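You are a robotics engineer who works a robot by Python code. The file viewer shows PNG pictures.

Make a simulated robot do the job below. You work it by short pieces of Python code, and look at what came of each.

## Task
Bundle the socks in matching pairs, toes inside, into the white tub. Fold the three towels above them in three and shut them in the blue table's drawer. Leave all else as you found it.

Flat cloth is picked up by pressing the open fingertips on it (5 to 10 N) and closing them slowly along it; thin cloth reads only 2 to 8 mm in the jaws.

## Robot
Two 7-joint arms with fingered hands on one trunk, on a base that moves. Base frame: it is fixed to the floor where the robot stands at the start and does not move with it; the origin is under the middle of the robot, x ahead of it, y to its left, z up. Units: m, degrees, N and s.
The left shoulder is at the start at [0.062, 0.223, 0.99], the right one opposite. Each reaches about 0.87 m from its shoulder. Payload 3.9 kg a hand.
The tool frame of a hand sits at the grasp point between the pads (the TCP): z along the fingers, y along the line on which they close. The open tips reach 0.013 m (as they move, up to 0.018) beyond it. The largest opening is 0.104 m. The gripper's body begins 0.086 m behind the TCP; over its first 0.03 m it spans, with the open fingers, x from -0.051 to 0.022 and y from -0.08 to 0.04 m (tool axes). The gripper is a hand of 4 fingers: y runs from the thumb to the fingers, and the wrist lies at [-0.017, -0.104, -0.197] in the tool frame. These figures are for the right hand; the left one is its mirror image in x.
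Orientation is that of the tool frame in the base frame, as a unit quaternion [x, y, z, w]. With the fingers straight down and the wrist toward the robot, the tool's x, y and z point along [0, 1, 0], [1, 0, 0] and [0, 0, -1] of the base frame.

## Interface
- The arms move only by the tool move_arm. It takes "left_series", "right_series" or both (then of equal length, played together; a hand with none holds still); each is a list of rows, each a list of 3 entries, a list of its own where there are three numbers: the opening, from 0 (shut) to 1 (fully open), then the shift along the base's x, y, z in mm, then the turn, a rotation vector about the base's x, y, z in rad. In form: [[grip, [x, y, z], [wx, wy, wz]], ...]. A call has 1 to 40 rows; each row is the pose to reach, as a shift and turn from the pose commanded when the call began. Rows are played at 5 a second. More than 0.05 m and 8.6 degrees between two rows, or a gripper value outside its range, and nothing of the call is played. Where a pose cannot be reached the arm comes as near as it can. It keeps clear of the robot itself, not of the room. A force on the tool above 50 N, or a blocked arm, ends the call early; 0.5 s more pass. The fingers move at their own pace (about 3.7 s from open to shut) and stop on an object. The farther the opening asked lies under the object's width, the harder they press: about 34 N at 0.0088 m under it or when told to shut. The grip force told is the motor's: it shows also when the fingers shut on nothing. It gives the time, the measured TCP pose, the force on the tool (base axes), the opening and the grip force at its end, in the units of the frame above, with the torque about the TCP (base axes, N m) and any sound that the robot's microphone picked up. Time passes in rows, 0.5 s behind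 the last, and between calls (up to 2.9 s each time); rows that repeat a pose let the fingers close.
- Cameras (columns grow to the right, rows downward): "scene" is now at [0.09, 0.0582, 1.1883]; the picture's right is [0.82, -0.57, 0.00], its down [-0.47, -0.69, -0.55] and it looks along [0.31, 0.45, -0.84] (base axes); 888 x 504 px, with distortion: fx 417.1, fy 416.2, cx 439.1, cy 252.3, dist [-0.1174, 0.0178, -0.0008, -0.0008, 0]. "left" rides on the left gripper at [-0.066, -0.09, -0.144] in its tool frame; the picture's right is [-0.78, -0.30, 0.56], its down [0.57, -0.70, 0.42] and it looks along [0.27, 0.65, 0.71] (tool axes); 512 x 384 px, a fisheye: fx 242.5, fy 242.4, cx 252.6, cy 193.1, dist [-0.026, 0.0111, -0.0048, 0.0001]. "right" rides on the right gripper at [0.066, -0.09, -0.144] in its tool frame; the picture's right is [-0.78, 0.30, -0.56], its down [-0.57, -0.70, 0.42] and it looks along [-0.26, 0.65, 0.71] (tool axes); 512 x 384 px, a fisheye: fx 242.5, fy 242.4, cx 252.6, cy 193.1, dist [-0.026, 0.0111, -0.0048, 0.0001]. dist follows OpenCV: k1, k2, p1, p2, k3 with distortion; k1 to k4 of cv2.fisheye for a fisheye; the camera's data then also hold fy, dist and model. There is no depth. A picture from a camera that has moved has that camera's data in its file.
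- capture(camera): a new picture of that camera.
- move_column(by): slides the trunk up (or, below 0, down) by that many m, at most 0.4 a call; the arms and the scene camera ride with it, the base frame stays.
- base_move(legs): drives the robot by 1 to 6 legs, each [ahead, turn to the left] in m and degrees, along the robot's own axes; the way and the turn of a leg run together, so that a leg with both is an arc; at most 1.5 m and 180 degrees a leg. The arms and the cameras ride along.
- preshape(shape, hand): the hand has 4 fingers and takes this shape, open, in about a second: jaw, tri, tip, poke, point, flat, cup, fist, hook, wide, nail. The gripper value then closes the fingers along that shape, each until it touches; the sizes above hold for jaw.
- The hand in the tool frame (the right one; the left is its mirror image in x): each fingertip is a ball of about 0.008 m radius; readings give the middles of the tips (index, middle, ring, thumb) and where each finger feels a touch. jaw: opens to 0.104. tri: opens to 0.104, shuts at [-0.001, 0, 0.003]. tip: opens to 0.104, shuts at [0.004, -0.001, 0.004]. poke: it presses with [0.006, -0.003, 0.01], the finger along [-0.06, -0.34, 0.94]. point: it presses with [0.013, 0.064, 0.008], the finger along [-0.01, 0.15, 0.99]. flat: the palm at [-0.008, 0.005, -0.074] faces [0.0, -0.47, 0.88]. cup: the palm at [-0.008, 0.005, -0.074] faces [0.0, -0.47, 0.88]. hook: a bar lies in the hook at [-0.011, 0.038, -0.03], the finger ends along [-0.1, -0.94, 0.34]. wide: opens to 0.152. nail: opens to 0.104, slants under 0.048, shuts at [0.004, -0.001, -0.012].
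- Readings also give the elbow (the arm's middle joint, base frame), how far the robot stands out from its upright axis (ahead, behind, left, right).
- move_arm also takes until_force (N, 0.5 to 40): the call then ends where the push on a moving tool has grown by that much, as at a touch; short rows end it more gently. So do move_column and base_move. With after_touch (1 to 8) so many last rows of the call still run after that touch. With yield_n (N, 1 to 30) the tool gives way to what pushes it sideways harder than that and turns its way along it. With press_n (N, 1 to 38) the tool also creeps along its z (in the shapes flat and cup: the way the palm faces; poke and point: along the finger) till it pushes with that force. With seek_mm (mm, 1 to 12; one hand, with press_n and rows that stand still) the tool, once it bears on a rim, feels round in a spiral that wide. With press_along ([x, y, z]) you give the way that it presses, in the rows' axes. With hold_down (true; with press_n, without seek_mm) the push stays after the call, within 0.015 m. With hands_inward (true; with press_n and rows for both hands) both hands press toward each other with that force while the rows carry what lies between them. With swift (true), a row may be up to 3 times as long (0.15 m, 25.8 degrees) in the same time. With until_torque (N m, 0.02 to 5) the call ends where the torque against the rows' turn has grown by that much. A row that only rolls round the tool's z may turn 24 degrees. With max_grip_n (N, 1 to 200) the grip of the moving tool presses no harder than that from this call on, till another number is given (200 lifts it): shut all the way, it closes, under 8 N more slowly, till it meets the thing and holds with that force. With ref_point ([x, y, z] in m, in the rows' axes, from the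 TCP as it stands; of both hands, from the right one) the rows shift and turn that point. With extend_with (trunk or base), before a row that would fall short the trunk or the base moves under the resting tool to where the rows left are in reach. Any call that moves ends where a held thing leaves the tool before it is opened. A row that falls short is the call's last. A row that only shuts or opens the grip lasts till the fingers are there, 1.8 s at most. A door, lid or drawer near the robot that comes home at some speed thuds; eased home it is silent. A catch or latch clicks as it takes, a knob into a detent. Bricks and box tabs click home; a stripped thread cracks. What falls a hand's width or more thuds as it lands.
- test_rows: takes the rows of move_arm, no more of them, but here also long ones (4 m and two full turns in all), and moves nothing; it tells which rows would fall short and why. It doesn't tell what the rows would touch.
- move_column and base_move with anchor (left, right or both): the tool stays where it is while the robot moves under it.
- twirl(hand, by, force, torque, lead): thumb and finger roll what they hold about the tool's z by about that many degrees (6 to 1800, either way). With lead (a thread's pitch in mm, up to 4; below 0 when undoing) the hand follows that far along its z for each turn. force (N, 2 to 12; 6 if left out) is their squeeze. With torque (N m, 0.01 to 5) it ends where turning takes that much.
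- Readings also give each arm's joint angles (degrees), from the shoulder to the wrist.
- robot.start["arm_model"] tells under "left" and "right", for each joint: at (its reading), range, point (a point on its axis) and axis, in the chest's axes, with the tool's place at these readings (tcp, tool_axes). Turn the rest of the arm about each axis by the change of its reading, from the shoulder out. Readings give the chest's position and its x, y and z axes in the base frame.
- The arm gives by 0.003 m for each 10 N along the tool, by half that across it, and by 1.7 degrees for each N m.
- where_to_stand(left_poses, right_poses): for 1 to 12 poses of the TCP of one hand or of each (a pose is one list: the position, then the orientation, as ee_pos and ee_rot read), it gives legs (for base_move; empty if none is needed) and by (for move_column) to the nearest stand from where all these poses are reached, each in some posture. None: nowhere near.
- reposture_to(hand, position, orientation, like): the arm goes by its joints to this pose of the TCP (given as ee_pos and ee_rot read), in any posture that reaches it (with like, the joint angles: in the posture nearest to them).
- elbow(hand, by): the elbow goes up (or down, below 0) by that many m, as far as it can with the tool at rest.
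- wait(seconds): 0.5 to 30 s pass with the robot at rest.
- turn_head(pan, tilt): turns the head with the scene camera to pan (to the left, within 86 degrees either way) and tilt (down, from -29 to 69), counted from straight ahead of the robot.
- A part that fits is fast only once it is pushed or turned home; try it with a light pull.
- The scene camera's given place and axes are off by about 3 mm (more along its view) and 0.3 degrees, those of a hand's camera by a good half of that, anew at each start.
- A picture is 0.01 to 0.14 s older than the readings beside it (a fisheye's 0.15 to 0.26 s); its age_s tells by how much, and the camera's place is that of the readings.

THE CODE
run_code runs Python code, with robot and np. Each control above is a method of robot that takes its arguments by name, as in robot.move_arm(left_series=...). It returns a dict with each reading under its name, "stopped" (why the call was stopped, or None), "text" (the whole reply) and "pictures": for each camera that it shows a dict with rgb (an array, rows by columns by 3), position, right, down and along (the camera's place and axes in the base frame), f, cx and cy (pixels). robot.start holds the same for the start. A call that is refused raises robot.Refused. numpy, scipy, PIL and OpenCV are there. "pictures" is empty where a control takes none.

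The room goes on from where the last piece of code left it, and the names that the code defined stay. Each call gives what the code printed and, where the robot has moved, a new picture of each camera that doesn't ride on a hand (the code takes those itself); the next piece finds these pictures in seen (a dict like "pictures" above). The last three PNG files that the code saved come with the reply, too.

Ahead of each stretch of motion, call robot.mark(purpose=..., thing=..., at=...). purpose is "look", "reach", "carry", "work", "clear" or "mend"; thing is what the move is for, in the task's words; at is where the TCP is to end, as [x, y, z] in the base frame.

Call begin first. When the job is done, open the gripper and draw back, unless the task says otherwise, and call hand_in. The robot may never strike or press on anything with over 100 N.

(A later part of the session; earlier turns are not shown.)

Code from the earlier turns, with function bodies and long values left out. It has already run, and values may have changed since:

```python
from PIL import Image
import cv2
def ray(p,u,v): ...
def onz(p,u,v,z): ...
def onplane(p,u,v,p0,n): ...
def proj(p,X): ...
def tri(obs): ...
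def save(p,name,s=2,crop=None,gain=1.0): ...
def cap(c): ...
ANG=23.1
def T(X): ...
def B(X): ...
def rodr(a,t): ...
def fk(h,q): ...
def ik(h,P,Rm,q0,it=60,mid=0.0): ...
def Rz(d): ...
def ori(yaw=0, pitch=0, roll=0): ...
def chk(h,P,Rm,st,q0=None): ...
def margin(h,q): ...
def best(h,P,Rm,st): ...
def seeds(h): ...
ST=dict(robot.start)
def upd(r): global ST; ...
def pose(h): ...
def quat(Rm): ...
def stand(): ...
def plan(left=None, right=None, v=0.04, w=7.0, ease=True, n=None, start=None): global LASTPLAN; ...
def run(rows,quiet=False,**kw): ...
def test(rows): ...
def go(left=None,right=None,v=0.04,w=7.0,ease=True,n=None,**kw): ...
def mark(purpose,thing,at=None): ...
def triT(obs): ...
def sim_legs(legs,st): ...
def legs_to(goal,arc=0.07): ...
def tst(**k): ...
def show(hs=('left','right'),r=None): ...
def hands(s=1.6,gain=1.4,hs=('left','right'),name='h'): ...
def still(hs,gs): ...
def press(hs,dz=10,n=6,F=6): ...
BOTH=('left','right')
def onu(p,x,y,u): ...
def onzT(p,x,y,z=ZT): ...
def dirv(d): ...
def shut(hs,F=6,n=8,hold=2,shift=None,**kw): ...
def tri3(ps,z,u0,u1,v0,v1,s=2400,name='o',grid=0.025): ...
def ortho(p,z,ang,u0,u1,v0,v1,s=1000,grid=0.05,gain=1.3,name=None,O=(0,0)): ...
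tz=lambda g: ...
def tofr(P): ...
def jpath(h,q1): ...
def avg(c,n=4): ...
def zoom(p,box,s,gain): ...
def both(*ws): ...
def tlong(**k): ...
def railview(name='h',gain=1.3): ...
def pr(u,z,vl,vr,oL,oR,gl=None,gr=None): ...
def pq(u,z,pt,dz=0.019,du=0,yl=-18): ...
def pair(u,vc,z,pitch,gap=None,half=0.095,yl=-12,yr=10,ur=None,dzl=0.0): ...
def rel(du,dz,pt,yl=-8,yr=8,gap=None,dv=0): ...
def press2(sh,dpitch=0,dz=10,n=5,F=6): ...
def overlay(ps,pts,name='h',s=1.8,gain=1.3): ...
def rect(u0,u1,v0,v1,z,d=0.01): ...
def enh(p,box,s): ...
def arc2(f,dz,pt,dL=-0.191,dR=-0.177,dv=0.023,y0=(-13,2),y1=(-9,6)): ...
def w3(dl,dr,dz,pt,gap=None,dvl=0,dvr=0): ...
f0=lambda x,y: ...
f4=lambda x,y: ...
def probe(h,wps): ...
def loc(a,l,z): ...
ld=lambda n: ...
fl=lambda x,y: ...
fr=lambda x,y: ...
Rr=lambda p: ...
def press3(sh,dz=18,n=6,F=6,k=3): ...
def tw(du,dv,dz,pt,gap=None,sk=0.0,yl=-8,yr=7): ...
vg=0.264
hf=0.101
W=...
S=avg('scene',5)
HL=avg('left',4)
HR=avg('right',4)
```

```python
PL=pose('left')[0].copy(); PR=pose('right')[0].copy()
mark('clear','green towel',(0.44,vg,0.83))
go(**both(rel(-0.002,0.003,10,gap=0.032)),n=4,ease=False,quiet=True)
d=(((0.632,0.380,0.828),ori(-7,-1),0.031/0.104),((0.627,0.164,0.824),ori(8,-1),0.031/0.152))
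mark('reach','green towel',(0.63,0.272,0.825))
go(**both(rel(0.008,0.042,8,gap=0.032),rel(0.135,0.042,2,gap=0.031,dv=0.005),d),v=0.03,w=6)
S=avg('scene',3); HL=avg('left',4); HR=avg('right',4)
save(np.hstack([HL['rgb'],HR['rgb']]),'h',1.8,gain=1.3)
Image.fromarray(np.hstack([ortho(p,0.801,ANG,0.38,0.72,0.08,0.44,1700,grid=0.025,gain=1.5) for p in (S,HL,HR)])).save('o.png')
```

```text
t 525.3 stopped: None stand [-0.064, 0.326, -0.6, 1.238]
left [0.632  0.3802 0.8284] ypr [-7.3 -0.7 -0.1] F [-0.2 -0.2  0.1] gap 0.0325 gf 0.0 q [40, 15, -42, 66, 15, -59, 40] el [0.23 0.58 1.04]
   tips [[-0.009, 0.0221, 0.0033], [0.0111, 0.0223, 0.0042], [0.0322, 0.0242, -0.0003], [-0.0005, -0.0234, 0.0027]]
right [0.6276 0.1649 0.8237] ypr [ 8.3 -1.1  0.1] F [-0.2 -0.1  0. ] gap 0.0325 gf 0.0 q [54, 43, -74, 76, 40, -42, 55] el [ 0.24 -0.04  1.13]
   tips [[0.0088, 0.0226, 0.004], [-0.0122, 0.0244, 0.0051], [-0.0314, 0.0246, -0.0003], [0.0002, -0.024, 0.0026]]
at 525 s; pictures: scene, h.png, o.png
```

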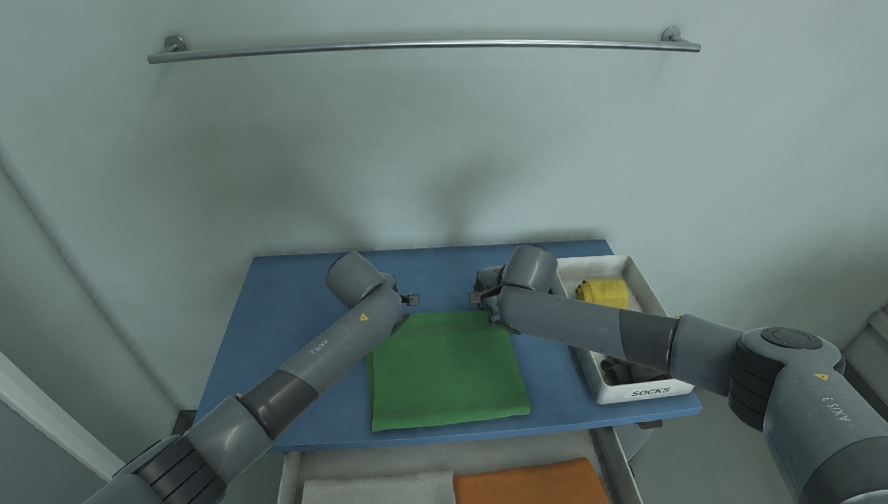

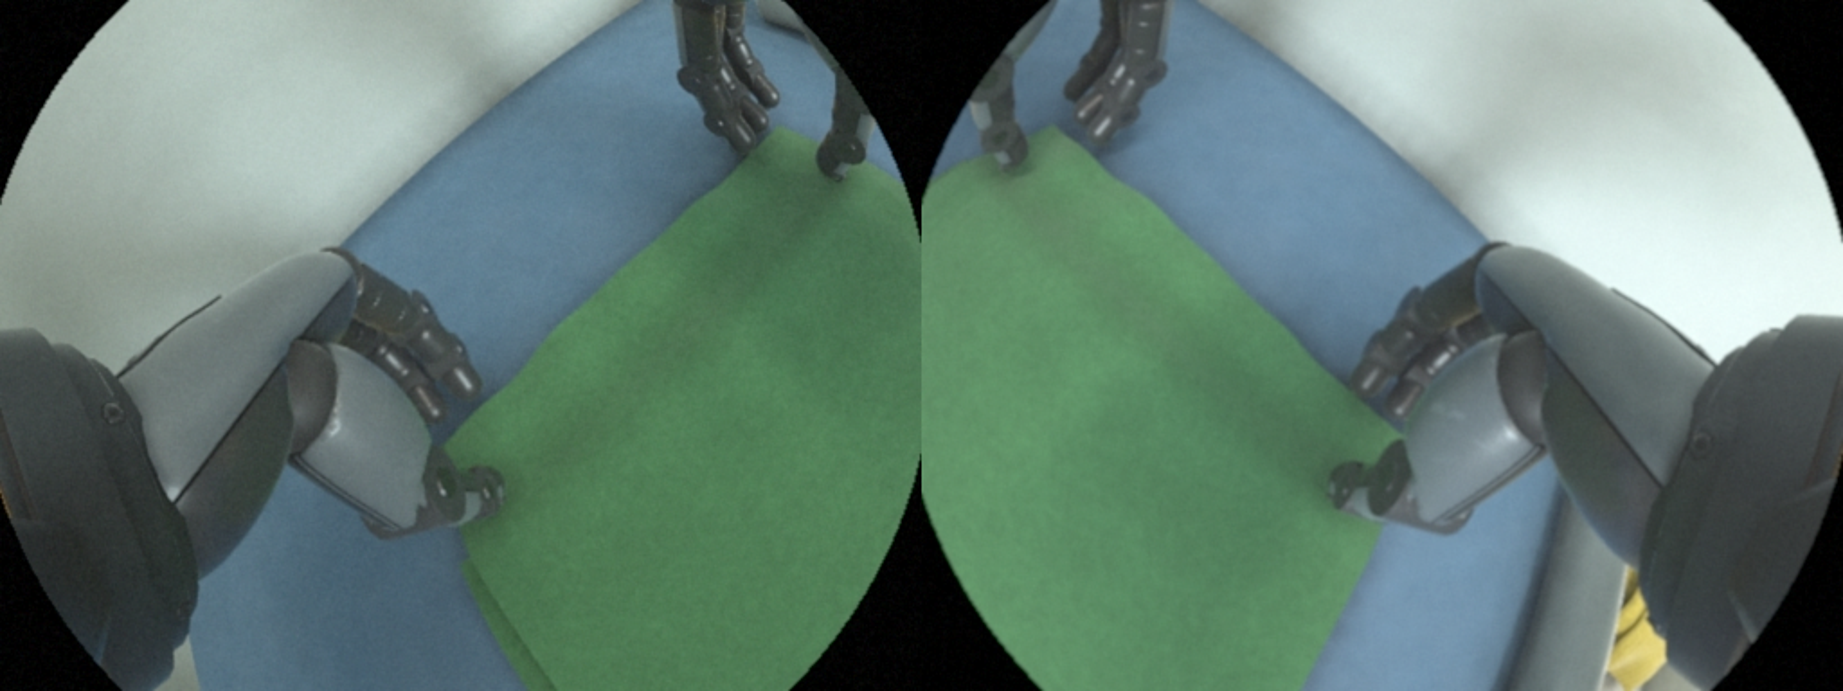

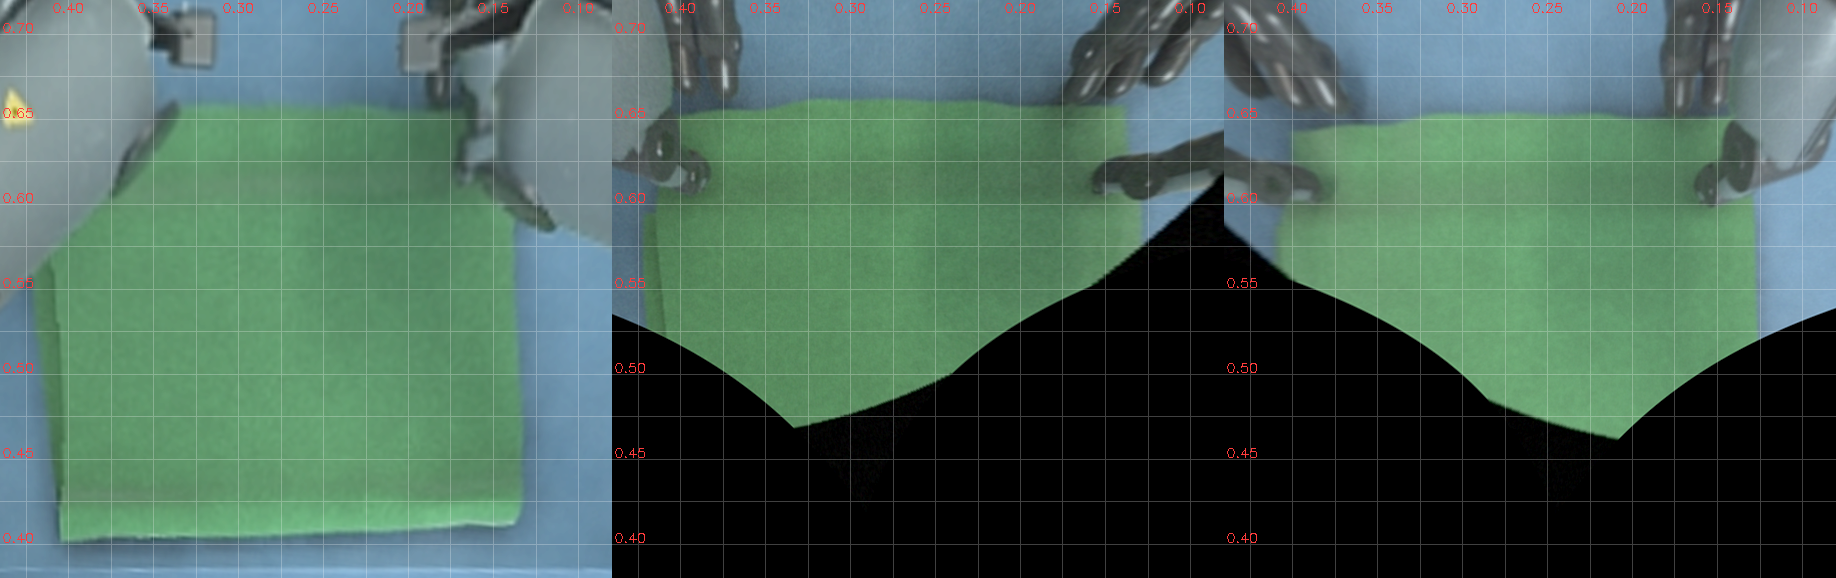

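```python
mark('work','green towel',(0.62,0.272,0.813))
press2({'left':[-0.003,0,0],'right':[-0.002,0,0]},dz=10)
shut(BOTH,6,n=7,shift=[-0.008,0,0],max_grip_n=16)
hands(1.8,1.3);
```

```text
t 526.8 stopped: None stand [-0.064, 0.326, -0.6, 1.238]
left [0.6284 0.3797 0.8168] ypr [-7.3 -0.5 -0.1] F [1.2 0.5 8.1] gap 0.0291 gf 0.2 q [40, 14, -42, 65, 14, -57, 41] el [0.22 0.57 1.03]
   tips [[-0.0086, 0.0232, 0.0033], [0.0111, 0.0223, 0.0042], [0.0322, 0.0242, -0.0003], [0.0003, -0.0235, 0.0034]]
right [0.6253 0.1639 0.814 ] ypr [ 8.2 -1.   0.1] F [ 0.3 -1.   6.7] gap 0.0296 gf 0.1 q [53, 42, -74, 75, 39, -42, 55] el [ 0.24 -0.03  1.12]
   tips [[0.0088, 0.0226, 0.004], [-0.0122, 0.0244, 0.0051], [-0.0314, 0.0246, -0.0003], [0.0002, -0.024, 0.0026]]
  | left_mean force: [0.47, 0.51, 7.17]
  | right_mean force: [0.62, -0.59, 7.63]
t 529.1 stopped: None stand [-0.064, 0.326, -0.6, 1.238]
left [0.6216 0.3791 0.8152] ypr [-7.3 -0.1 -0.2] F [ 2.  -0.6  7.2] gap 0.0099 gf 16.0 q [38, 15, -42, 67, 13, -57, 42] el [0.22 0.58 1.03]
   tips [[-0.0082, 0.011, 0.0024], [0.0115, 0.0119, 0.0029], [0.0301, 0.0088, -0.0004], [-0.0016, -0.0049, 0.0003]]
right [0.6181 0.1649 0.8125] ypr [ 8.2 -0.6  0.2] F [1.6 0.4 6.7] gap 0.0083 gf 15.9 q [52, 43, -74, 77, 37, -42, 56] el [ 0.24 -0.04  1.12]
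   tips [[0.0083, 0.011, 0.0046], [-0.0107, 0.0112, 0.0029], [-0.0304, 0.0076, -0.0002], [0.0011, -0.004, 0.0002]]
  | left_mean force: [1.8, 0.19, 6.61]
  | right_mean force: [1.45, 0.73, 6.72]
at 529 s; pictures: scene, h.png
```

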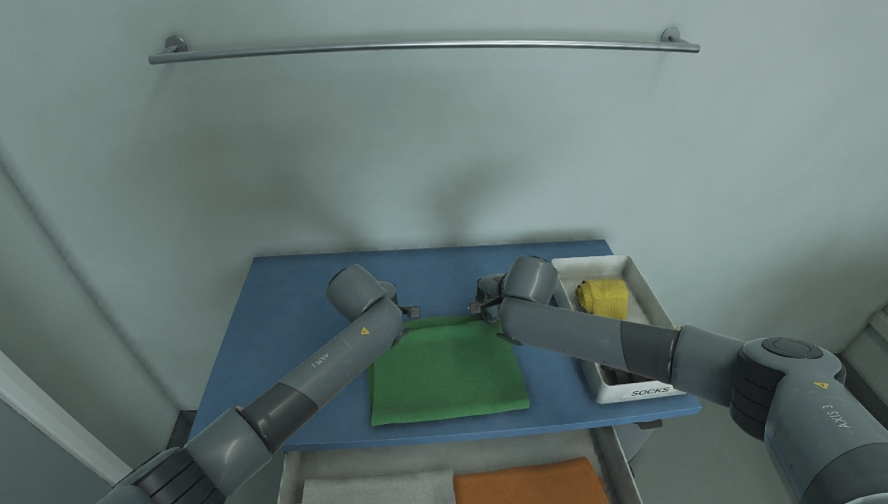

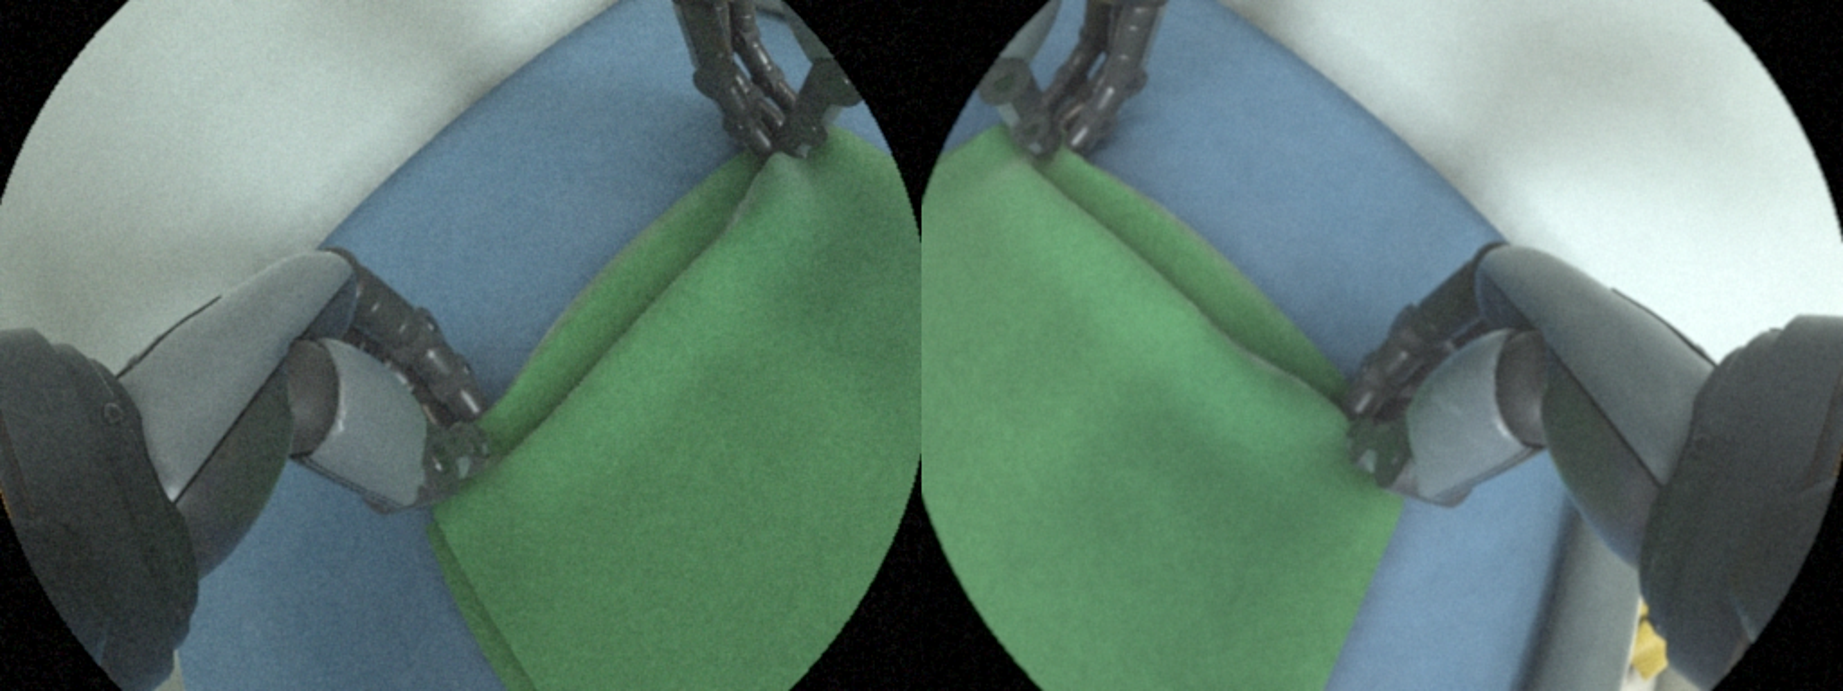

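```python
PL=pose('left')[0].copy(); PR=pose('right')[0].copy()
vg=0.272; hf=0.1065
pp_=lambda u,z,pt: pair(u,vg,z,pt,half=hf,yl=-8,yr=8,dzl=0.004,ur=u-0.005)
W=both(pp_(0.61,0.855,3),pp_(0.525,1.01,15),pp_(0.46,1.16,26),pp_(0.43,1.245,34))
W2=both(pp_(0.436,1.21,31),pp_(0.575,1.062,17),pp_(0.705,0.925,10))
tlong(left=W['left']+W2['left'],right=W['right']+W2['right']); tst(**W)
```

```text
["right hand would fall short: row 4, 5 (row 4: the arm would meet the robot's body; short by 0.034 m and 3.0 degrees; another posture of the arm reaches the last pose; with extend_with the robot looks for a place from which the rows are in reach)"]
13 ["right hand would fall short: row 12, 13 (row 12: the arm would meet the robot's body; short by 0.02 m and 2.0 degrees; another posture of the arm reaches the last pose; with extend_with the robot looks for a place from which the rows are in reach)"]
at 529 s; pictures: scene
```

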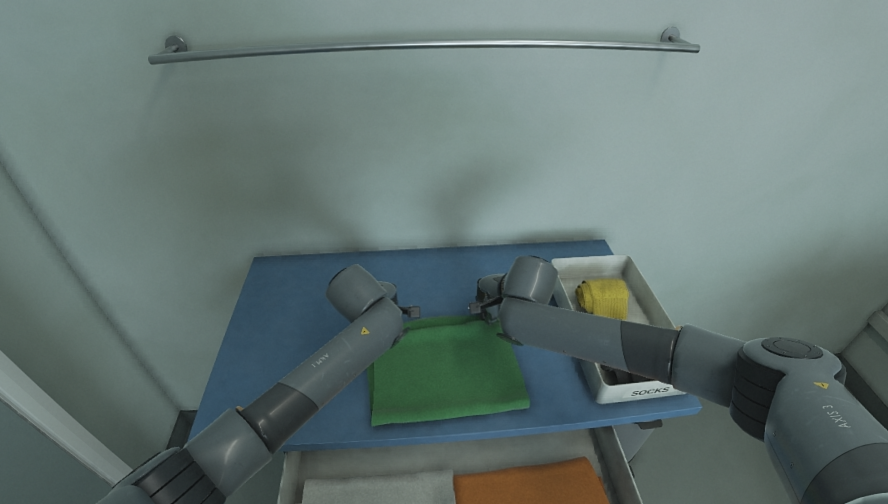

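```python
for u,pt in ((0.43,20),(0.43,12),(0.44,22),(0.45,26),(0.42,16),(0.43,5)):
    W=both(pp_(0.61,0.855,3),pp_(0.53,1.01,pt*0.5),pp_(u+0.03,1.16,pt*0.85),pp_(u,1.24,pt))
    W2=both(pp_(u+0.006,1.21,pt),pp_(0.575,1.062,12),pp_(0.705,0.925,10))
    print(u,pt,end=' '); tlong(left=W['left']+W2['left'],right=W['right']+W2['right'])
```

```text
0.43 20 ['every row is in reach']
0.43 12 ['every row is in reach']
0.44 22 ['every row is in reach']
0.45 26 ['every row is in reach']
0.42 16 ['every row is in reach']
0.43 5 ['every row is in reach']
at 529 s; pictures: scene
```

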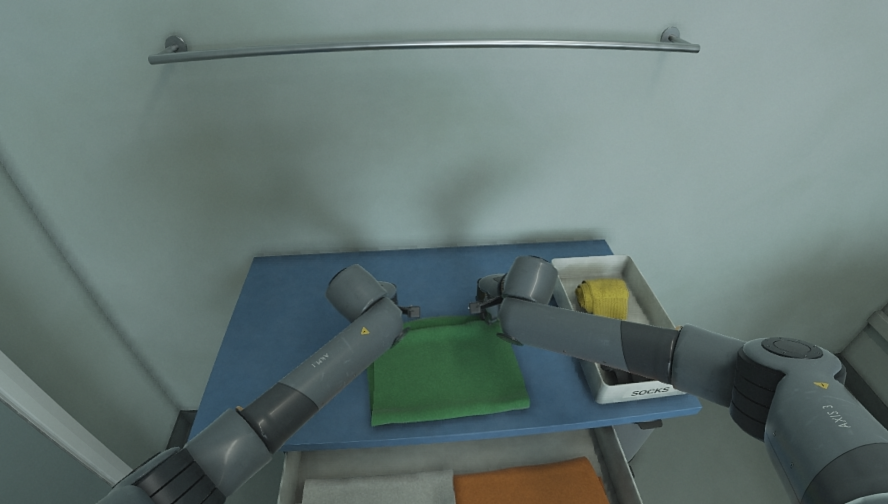

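```python
W=both(pp_(0.61,0.855,2),pp_(0.53,1.01,8),pp_(0.45,1.16,13),pp_(0.423,1.24,15))
tst(**W)
mark('work','green towel',(0.42,vg,1.24))
go(**W,v=0.028,w=5)
S=avg('scene',3); HL=avg('left',3); HR=avg('right',3)
save(np.hstack([HL['rgb'],HR['rgb']]),'h',1.8,gain=1.3)
```

```text
13 ['every row is in reach']
t 533.5 stopped: None stand [-0.064, 0.326, -0.6, 1.239]
left [0.4215 0.3802 1.2393] ypr [-7.6 13.9  0.1] F [ 0.  -0.4 -0.5] gap 0.0094 gf 16.3 q [59, 39, -30, 138, 40, -116, 64] el [0.27 0.67 1.16]
   tips [[-0.0082, 0.011, 0.0024], [0.0113, 0.0113, 0.0029], [0.0302, 0.0072, -0.0003], [-0.0016, -0.0049, 0.0003]]
right [0.4167 0.1655 1.2348] ypr [ 8.  14.3  0. ] F [ 0.   0.3 -0.4] gap 0.0057 gf 16.3 q [42, 44, -10, 144, 44, -112, 49] el [ 0.21 -0.07  1.12]
   tips [[0.0076, 0.0065, 0.0033], [-0.0108, 0.0111, 0.0034], [-0.0304, 0.0061, 0.0001], [0.0002, -0.001, -0.0009]]
at 535 s; pictures: scene, h.png
```

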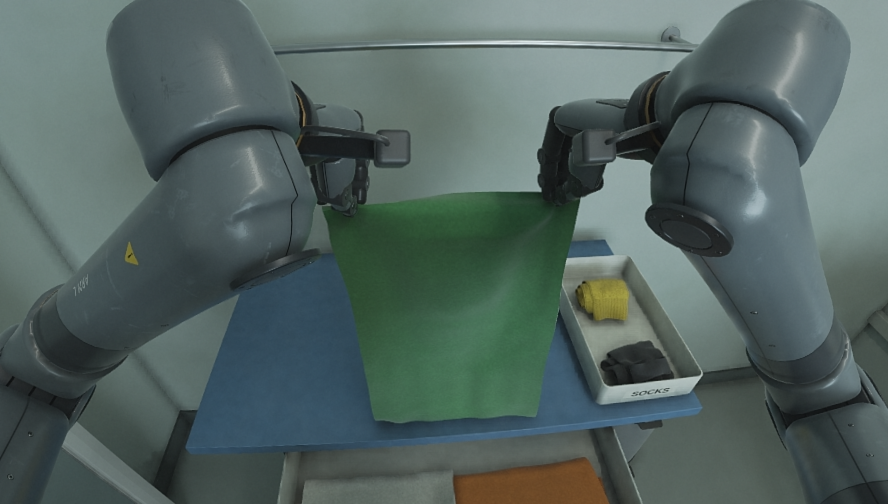

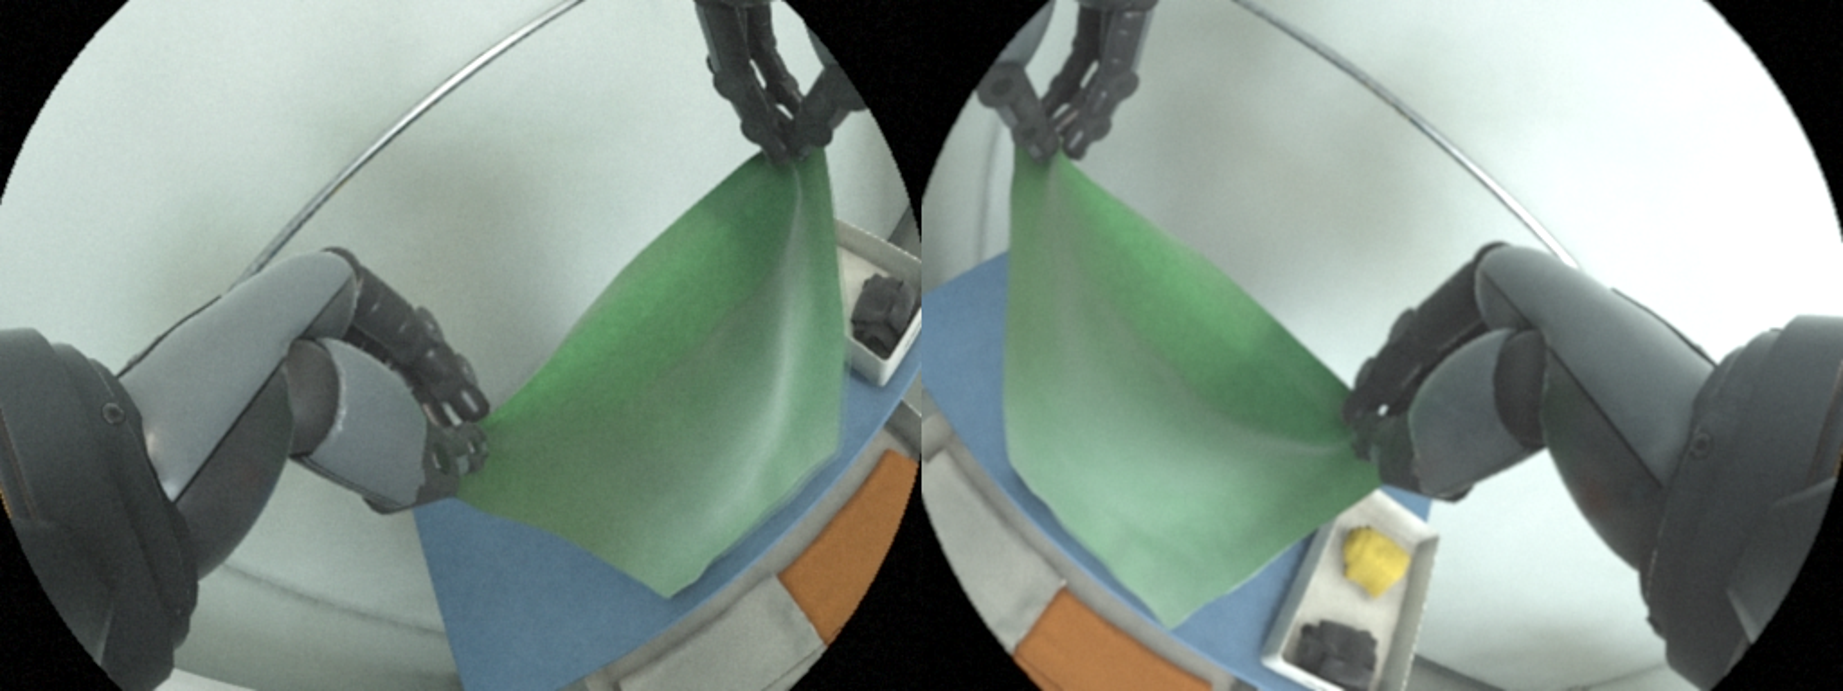

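```python
print(triT([(S,374,418),(HL,668/1.8-.3,596/1.8-.3),(HR,(1012-921.6)/1.8,464/1.8)]))
print(triT([(S,537,415),(HL,837/1.8,452/1.8),(HR,(1176-921.6)/1.8,628/1.8)]))
print(onu(S,455,419,0.415),onu(S,455,419,0.425))
```

```text
(array([0.419, 0.397, 0.808]), [0.0048, 0.0034, 0.0068])
(array([0.402, 0.123, 0.809]), [0.0044, 0.0096, 0.0128])
[0.415 0.265 0.798] [0.425 0.263 0.779]
at 535 s; pictures: none, as the robot has not moved
```

```python
hf=0.107
W2=both(pp_(0.432,1.25,15),pp_(0.449,1.222,15),pp_(0.58,1.073,10),pp_(0.712,0.932,6))
tst(**W2)
mark('work','green towel',(0.71,vg,0.932))
go(**W2,v=0.025,w=5)
S=avg('scene',4); HL=avg('left',3); HR=avg('right',3)
save(np.hstack([HL['rgb'],HR['rgb']]),'h',1.8,gain=1.3)
Image.fromarray(np.hstack([ortho(p,0.80,ANG,0.36,0.78,0.09,0.45,1700,grid=0.025,gain=1.5) for p in (S,HL,HR)])).save('o.png')
```

```text
12 ['every row is in reach']
t 541.1 stopped: None stand [-0.064, 0.326, -0.6, 1.238]
left [0.7127 0.3778 0.9355] ypr [-8.3  6.3  0.1] F [-0.2 -0.1  0. ] gap 0.0091 gf 15.8 q [60, 23, -55, 60, 32, -53, 45] el [0.29 0.59 1.12]
   tips [[-0.0082, 0.011, 0.0024], [0.0113, 0.0113, 0.0029], [0.0302, 0.0072, -0.0003], [-0.0016, -0.0049, 0.0003]]
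right [0.7082 0.165  0.9322] ypr [8.  6.4 0.1] F [-0.1 -0.2  0.1] gap 0.0057 gf 16.0 q [50, 28, -41, 65, 32, -53, 30] el [0.25 0.02 1.1 ]
   tips [[0.0076, 0.0065, 0.0033], [-0.0108, 0.0111, 0.0034], [-0.0304, 0.0061, 0.0001], [0.0002, -0.001, -0.0009]]
at 541 s; pictures: scene, h.png, o.png
```

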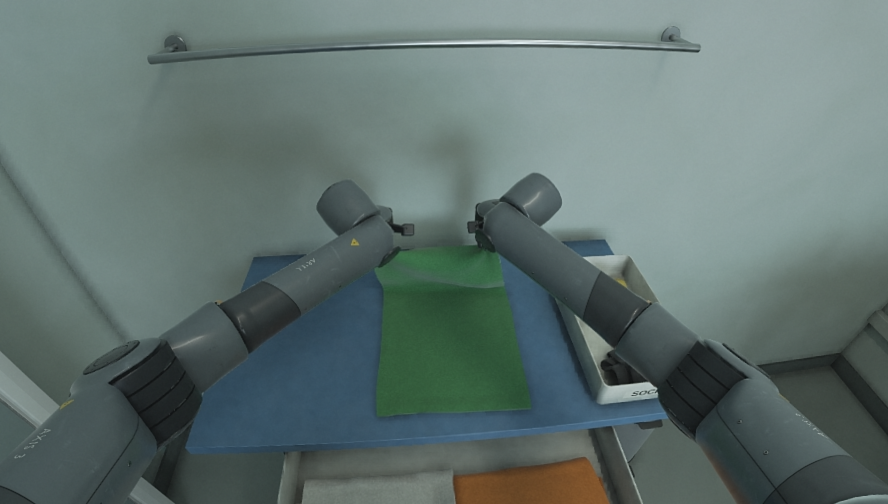

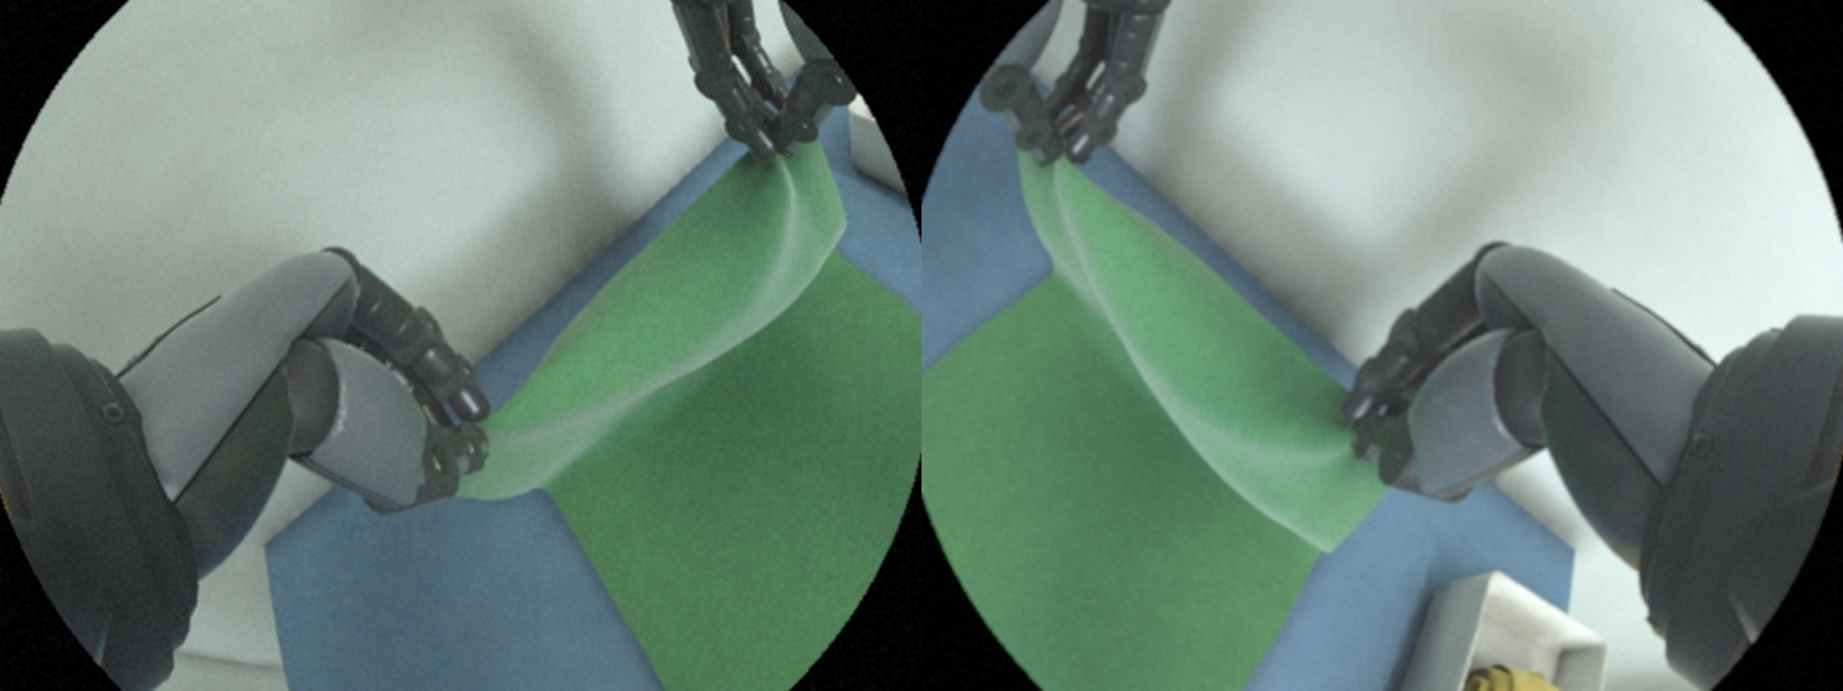

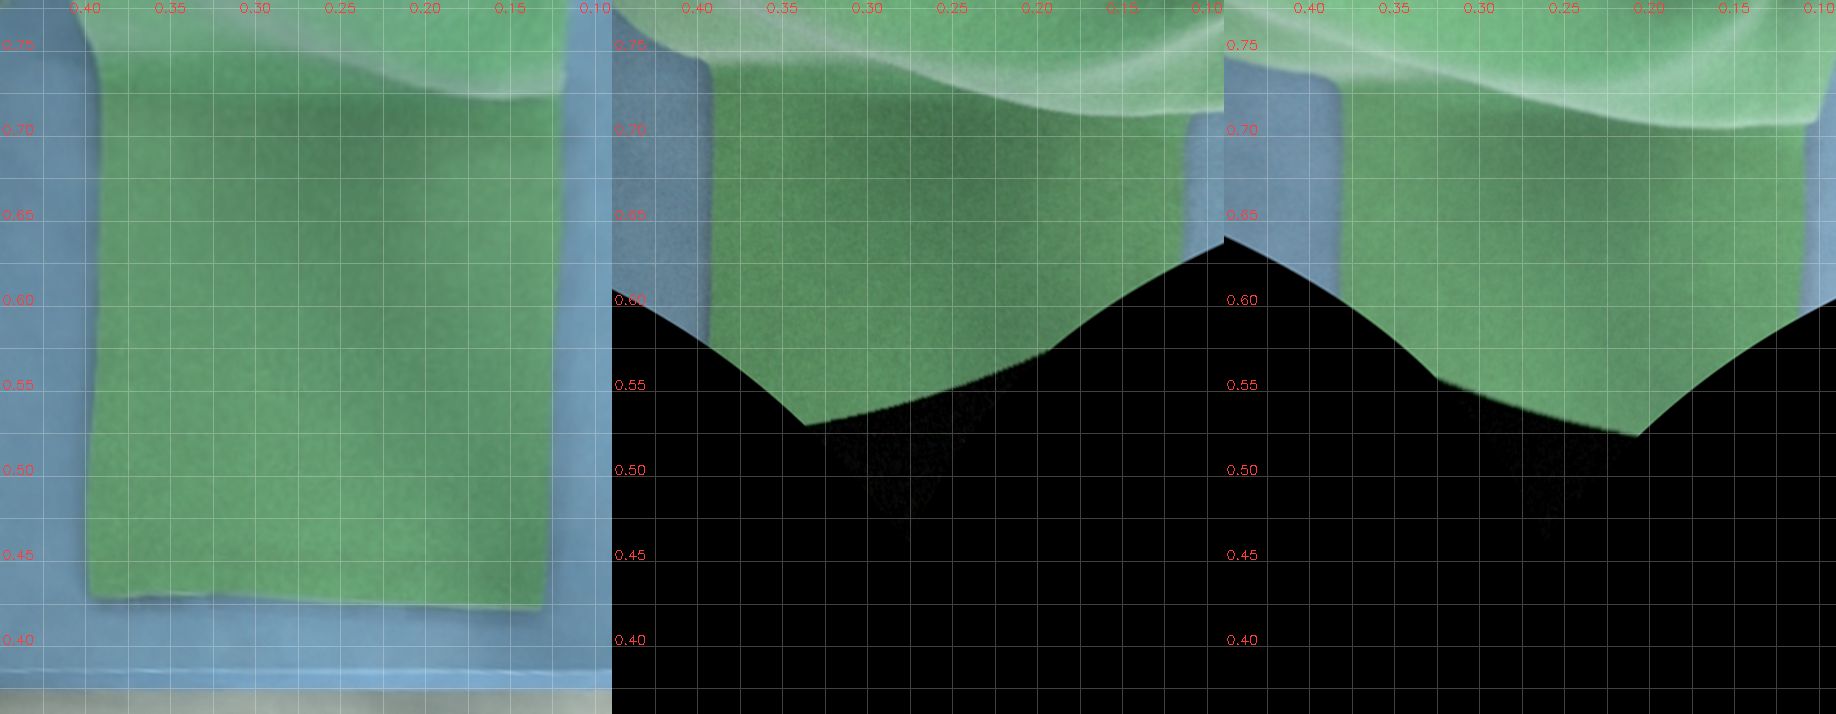

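```python
S=avg('scene',14)
def enh1(p,box,s,ch=1,q=(10,99.7)):
    im=p['rgb'][box[1]:box[3],box[0]:box[2]].astype(float); lo,hi=np.percentile(im[...,ch],q); im=np.clip((im-lo*0.75)/(hi-lo*0.75),0,1)*255
    return cv2.resize(im.astype(np.uint8),None,fx=s,fy=s,interpolation=cv2.INTER_CUBIC)
Image.fromarray(np.vstack([enh1(S,(360,365,550,430),9),enh1(S,(360,235,550,310),9)])).save('s.png')
```

```text
at 541 s; pictures: s.png
```

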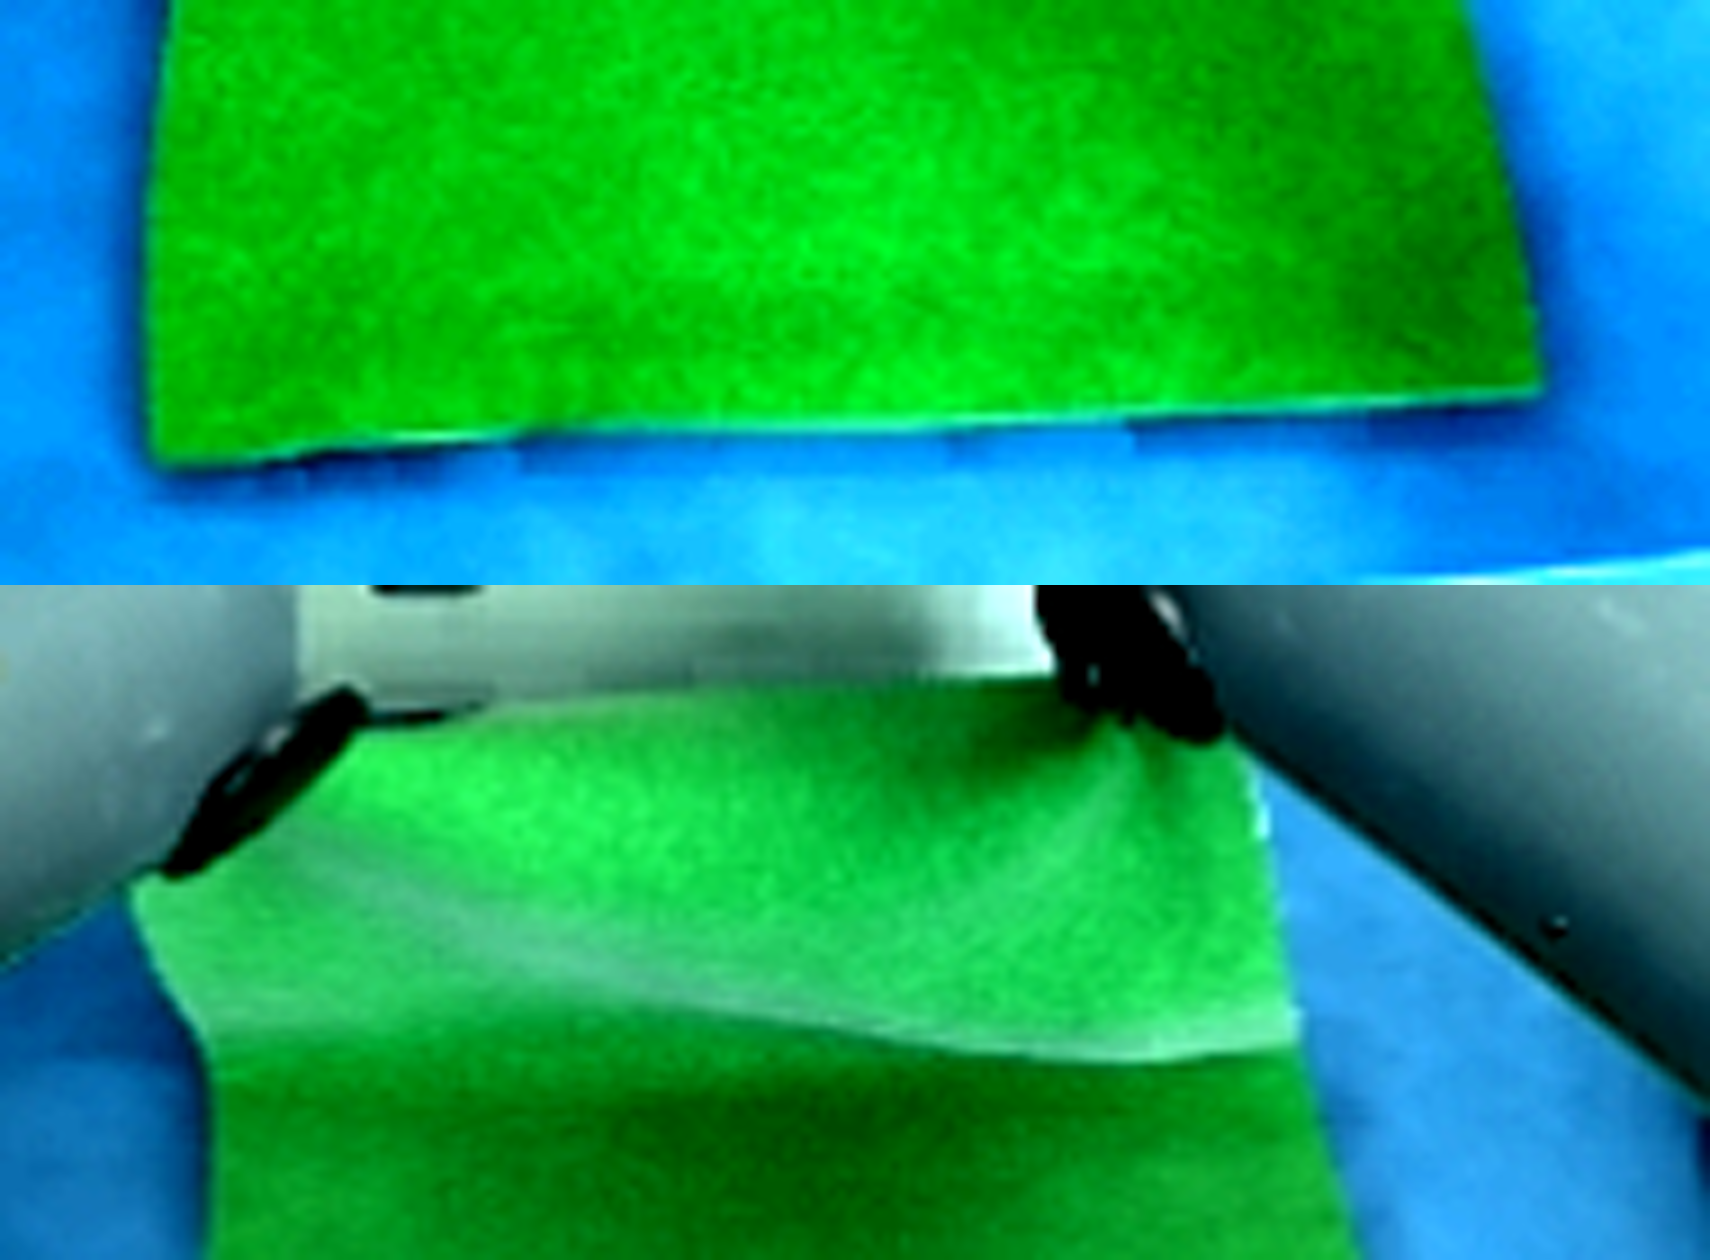

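```python
def pg(u,z,pt,vc,sk=0.0055,gap=None): return pair(u+sk,vc,z,pt,half=hf,yl=-8,yr=7,dzl=0.004,ur=u-sk,gap=gap)
W=both(pg(0.675,0.921,12,0.262,0.004),pg(0.63,0.884,19,0.257),pg(0.61,0.83,24,0.255))
tst(**W)
mark('work','green towel',(0.61,0.255,0.83))
go(**W,v=0.018,w=4.5)
S=avg('scene',4); HL=avg('left',3); HR=avg('right',3)
save(np.hstack([HL['rgb'],HR['rgb']]),'h',1.8,gain=1.3)
Image.fromarray(np.hstack([ortho(p,0.803,ANG,0.38,0.78,0.09,0.45,1700,grid=0.025,gain=1.5) for p in (S,HL,HR)])).save('o.png')
```

```text
6 ['every row is in reach']
t 544.1 stopped: None stand [-0.064, 0.326, -0.6, 1.238]
left [0.6152 0.3623 0.8346] ypr [-7.9 24.   0. ] F [-0.2 -0.4  0.3] gap 0.0091 gf 16.6 q [33, 26, -59, 77, -19, -42, 80] el [0.19 0.64 1.02]
   tips [[-0.0082, 0.011, 0.0024], [0.0113, 0.0113, 0.0029], [0.0302, 0.0072, -0.0003], [-0.0006, -0.0034, -0.0001]]
right [0.6036 0.1475 0.8301] ypr [ 7.  23.7 -0. ] F [0.2 0.1 0.1] gap 0.0057 gf 16.8 q [16, 29, -35, 85, -11, -32, 52] el [ 0.11 -0.02  1.  ]
   tips [[0.0076, 0.0065, 0.0033], [-0.0108, 0.0111, 0.0034], [-0.0304, 0.0061, 0.0001], [0.0002, -0.001, -0.0009]]
at 544 s; pictures: scene, h.png, o.png
```

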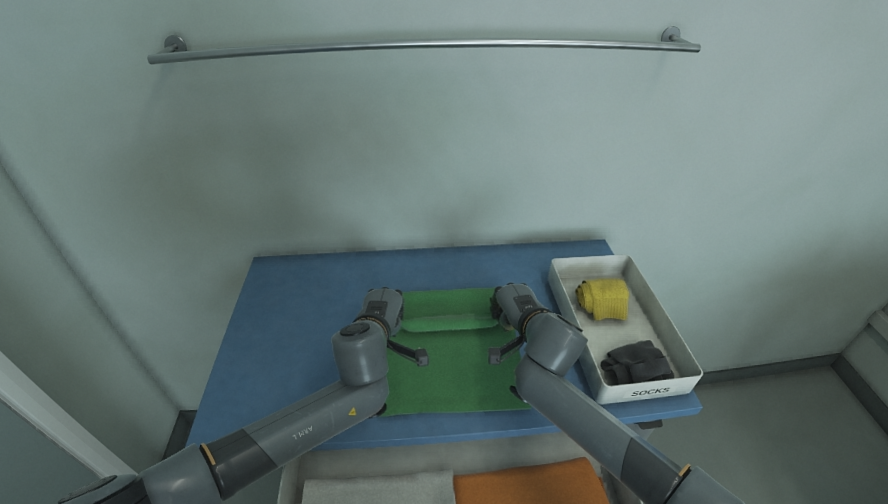

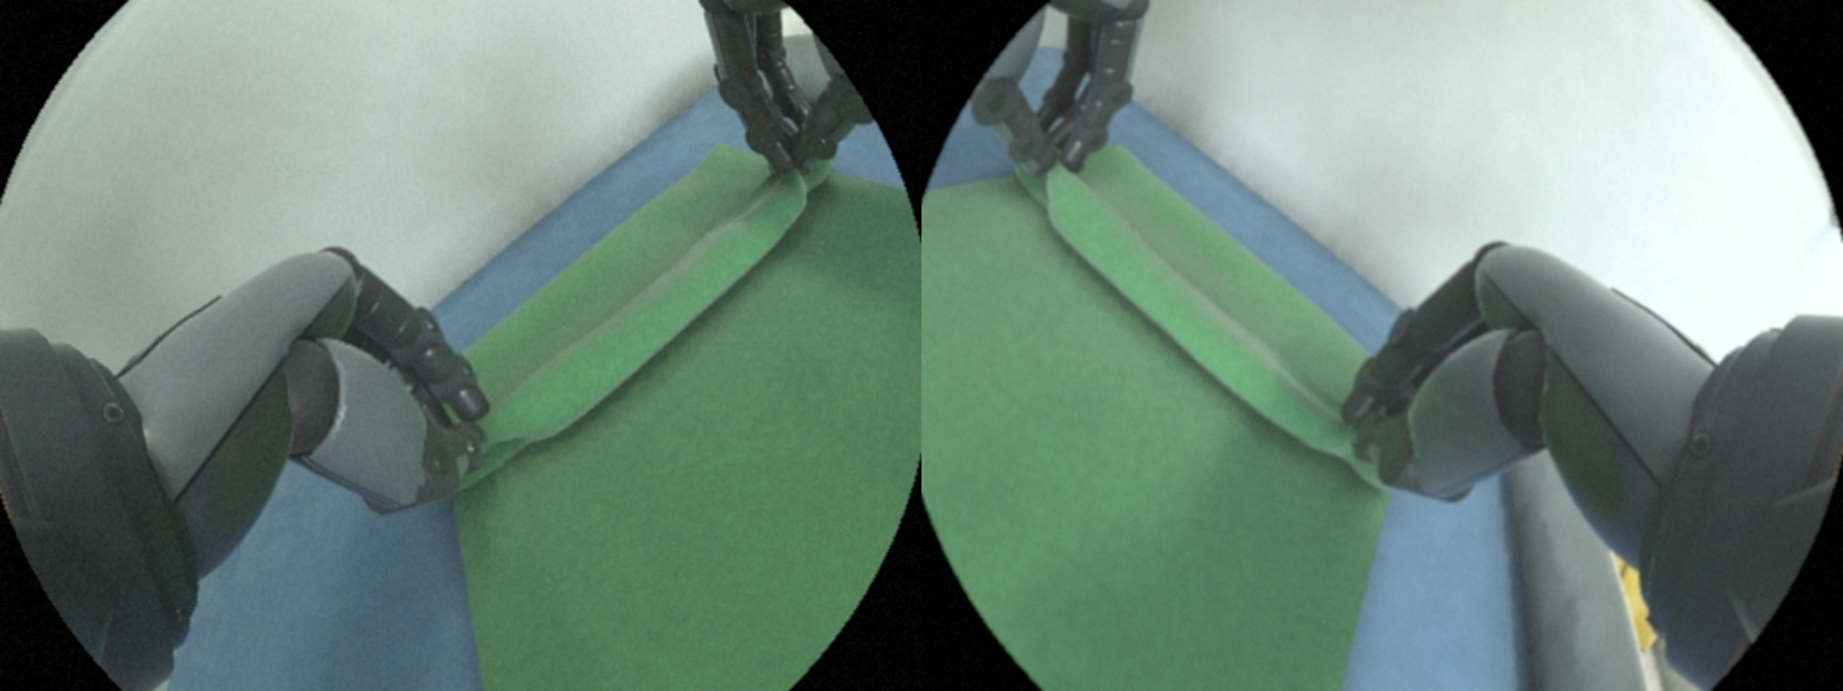

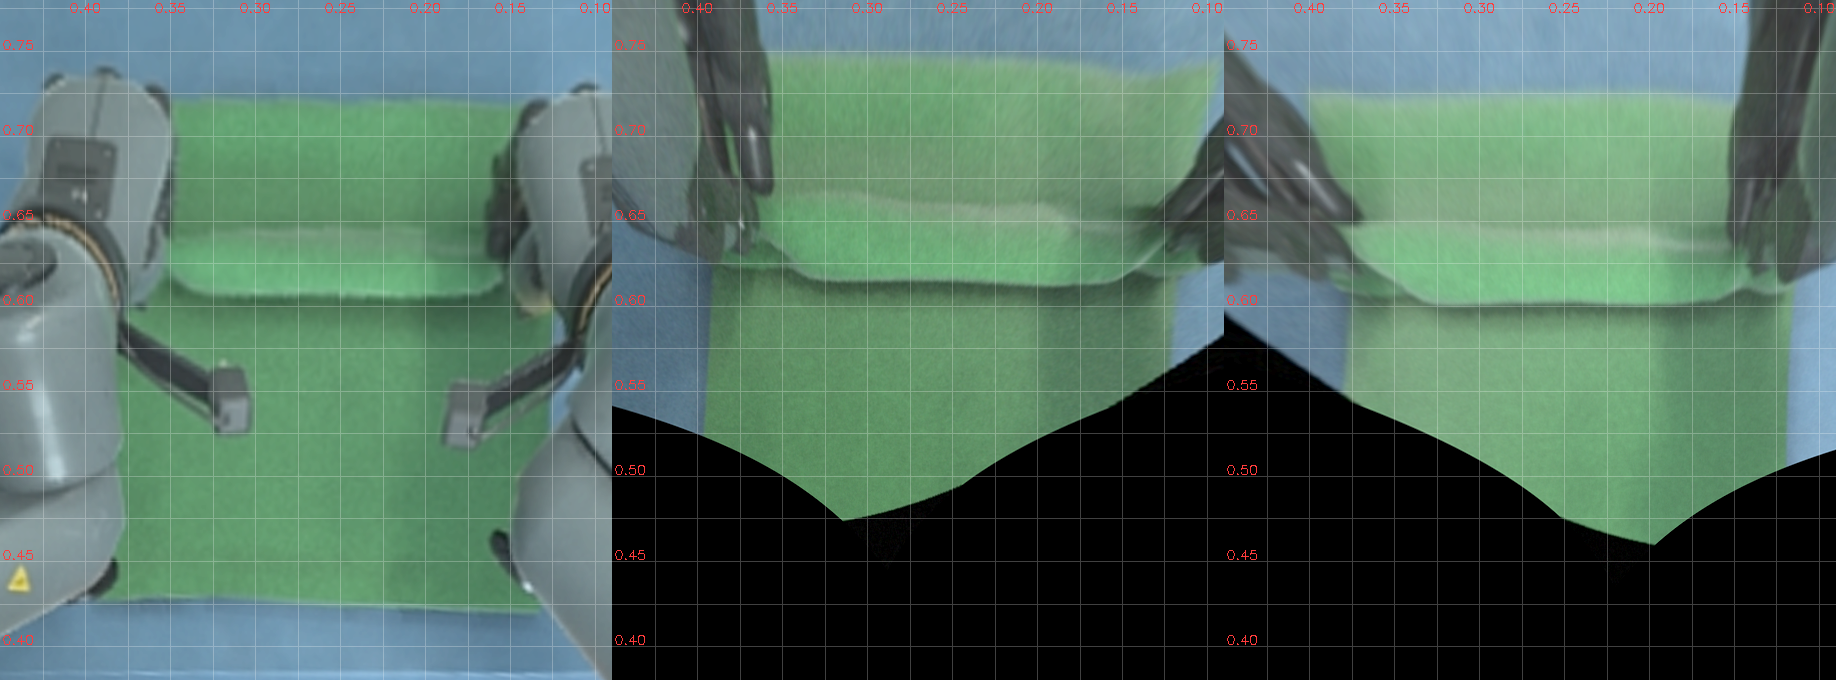

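```python
PL=pose('left')[0].copy(); PR=pose('right')[0].copy()
mark('clear','green towel',(0.606,0.255,0.833))
go(**both(rel(-0.004,0.003,24,yr=7,gap=0.04)),n=4,ease=False,quiet=True)
d=(((0.461,0.368,0.828),ori(-9,2),0.034/0.104),((0.447,0.152,0.824),ori(6,2),0.034/0.152))
mark('reach','green towel',(0.454,0.26,0.825))
go(**both(rel(-0.018,0.036,21,yr=7,gap=0.04),rel(-0.11,0.035,9,yr=6,gap=0.035,dv=0.003),d),v=0.028,w=6)
S=avg('scene',4); HL=avg('left',4); HR=avg('right',4)
save(np.hstack([HL['rgb'],HR['rgb']]),'h',1.8,gain=1.3)
Image.fromarray(np.hstack([ortho(p,0.802,ANG,0.37,0.77,0.09,0.45,1700,grid=0.025,gain=1.5) for p in (S,HL,HR)])).save('o.png')
```

```text
t 547.7 stopped: None stand [-0.064, 0.326, -0.6, 1.239]
left [0.4609 0.3682 0.8285] ypr [-9.1  2.  -0.3] F [ 0.1 -0.2  0. ] gap 0.0356 gf 0.2 q [26, 37, -61, 108, 5, -68, 66] el [0.16 0.69 1.03]
   tips [[-0.0087, 0.0255, 0.0038], [0.0106, 0.0249, 0.0042], [0.0319, 0.0248, -0.0001], [0.0003, -0.0256, 0.002]]
right [0.4464 0.1524 0.8234] ypr [ 6.1  2.1 -0.1] F [ 0.1 -0.  -0.2] gap 0.0343 gf 0.1 q [6, 43, -41, 115, 7, -61, 49] el [ 0.05 -0.08  1.02]
   tips [[0.0084, 0.0238, 0.0036], [-0.0115, 0.0244, 0.0039], [-0.032, 0.0246, -0.0003], [0.0, -0.0257, 0.0033]]
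at 548 s; pictures: scene, h.png, o.png
```

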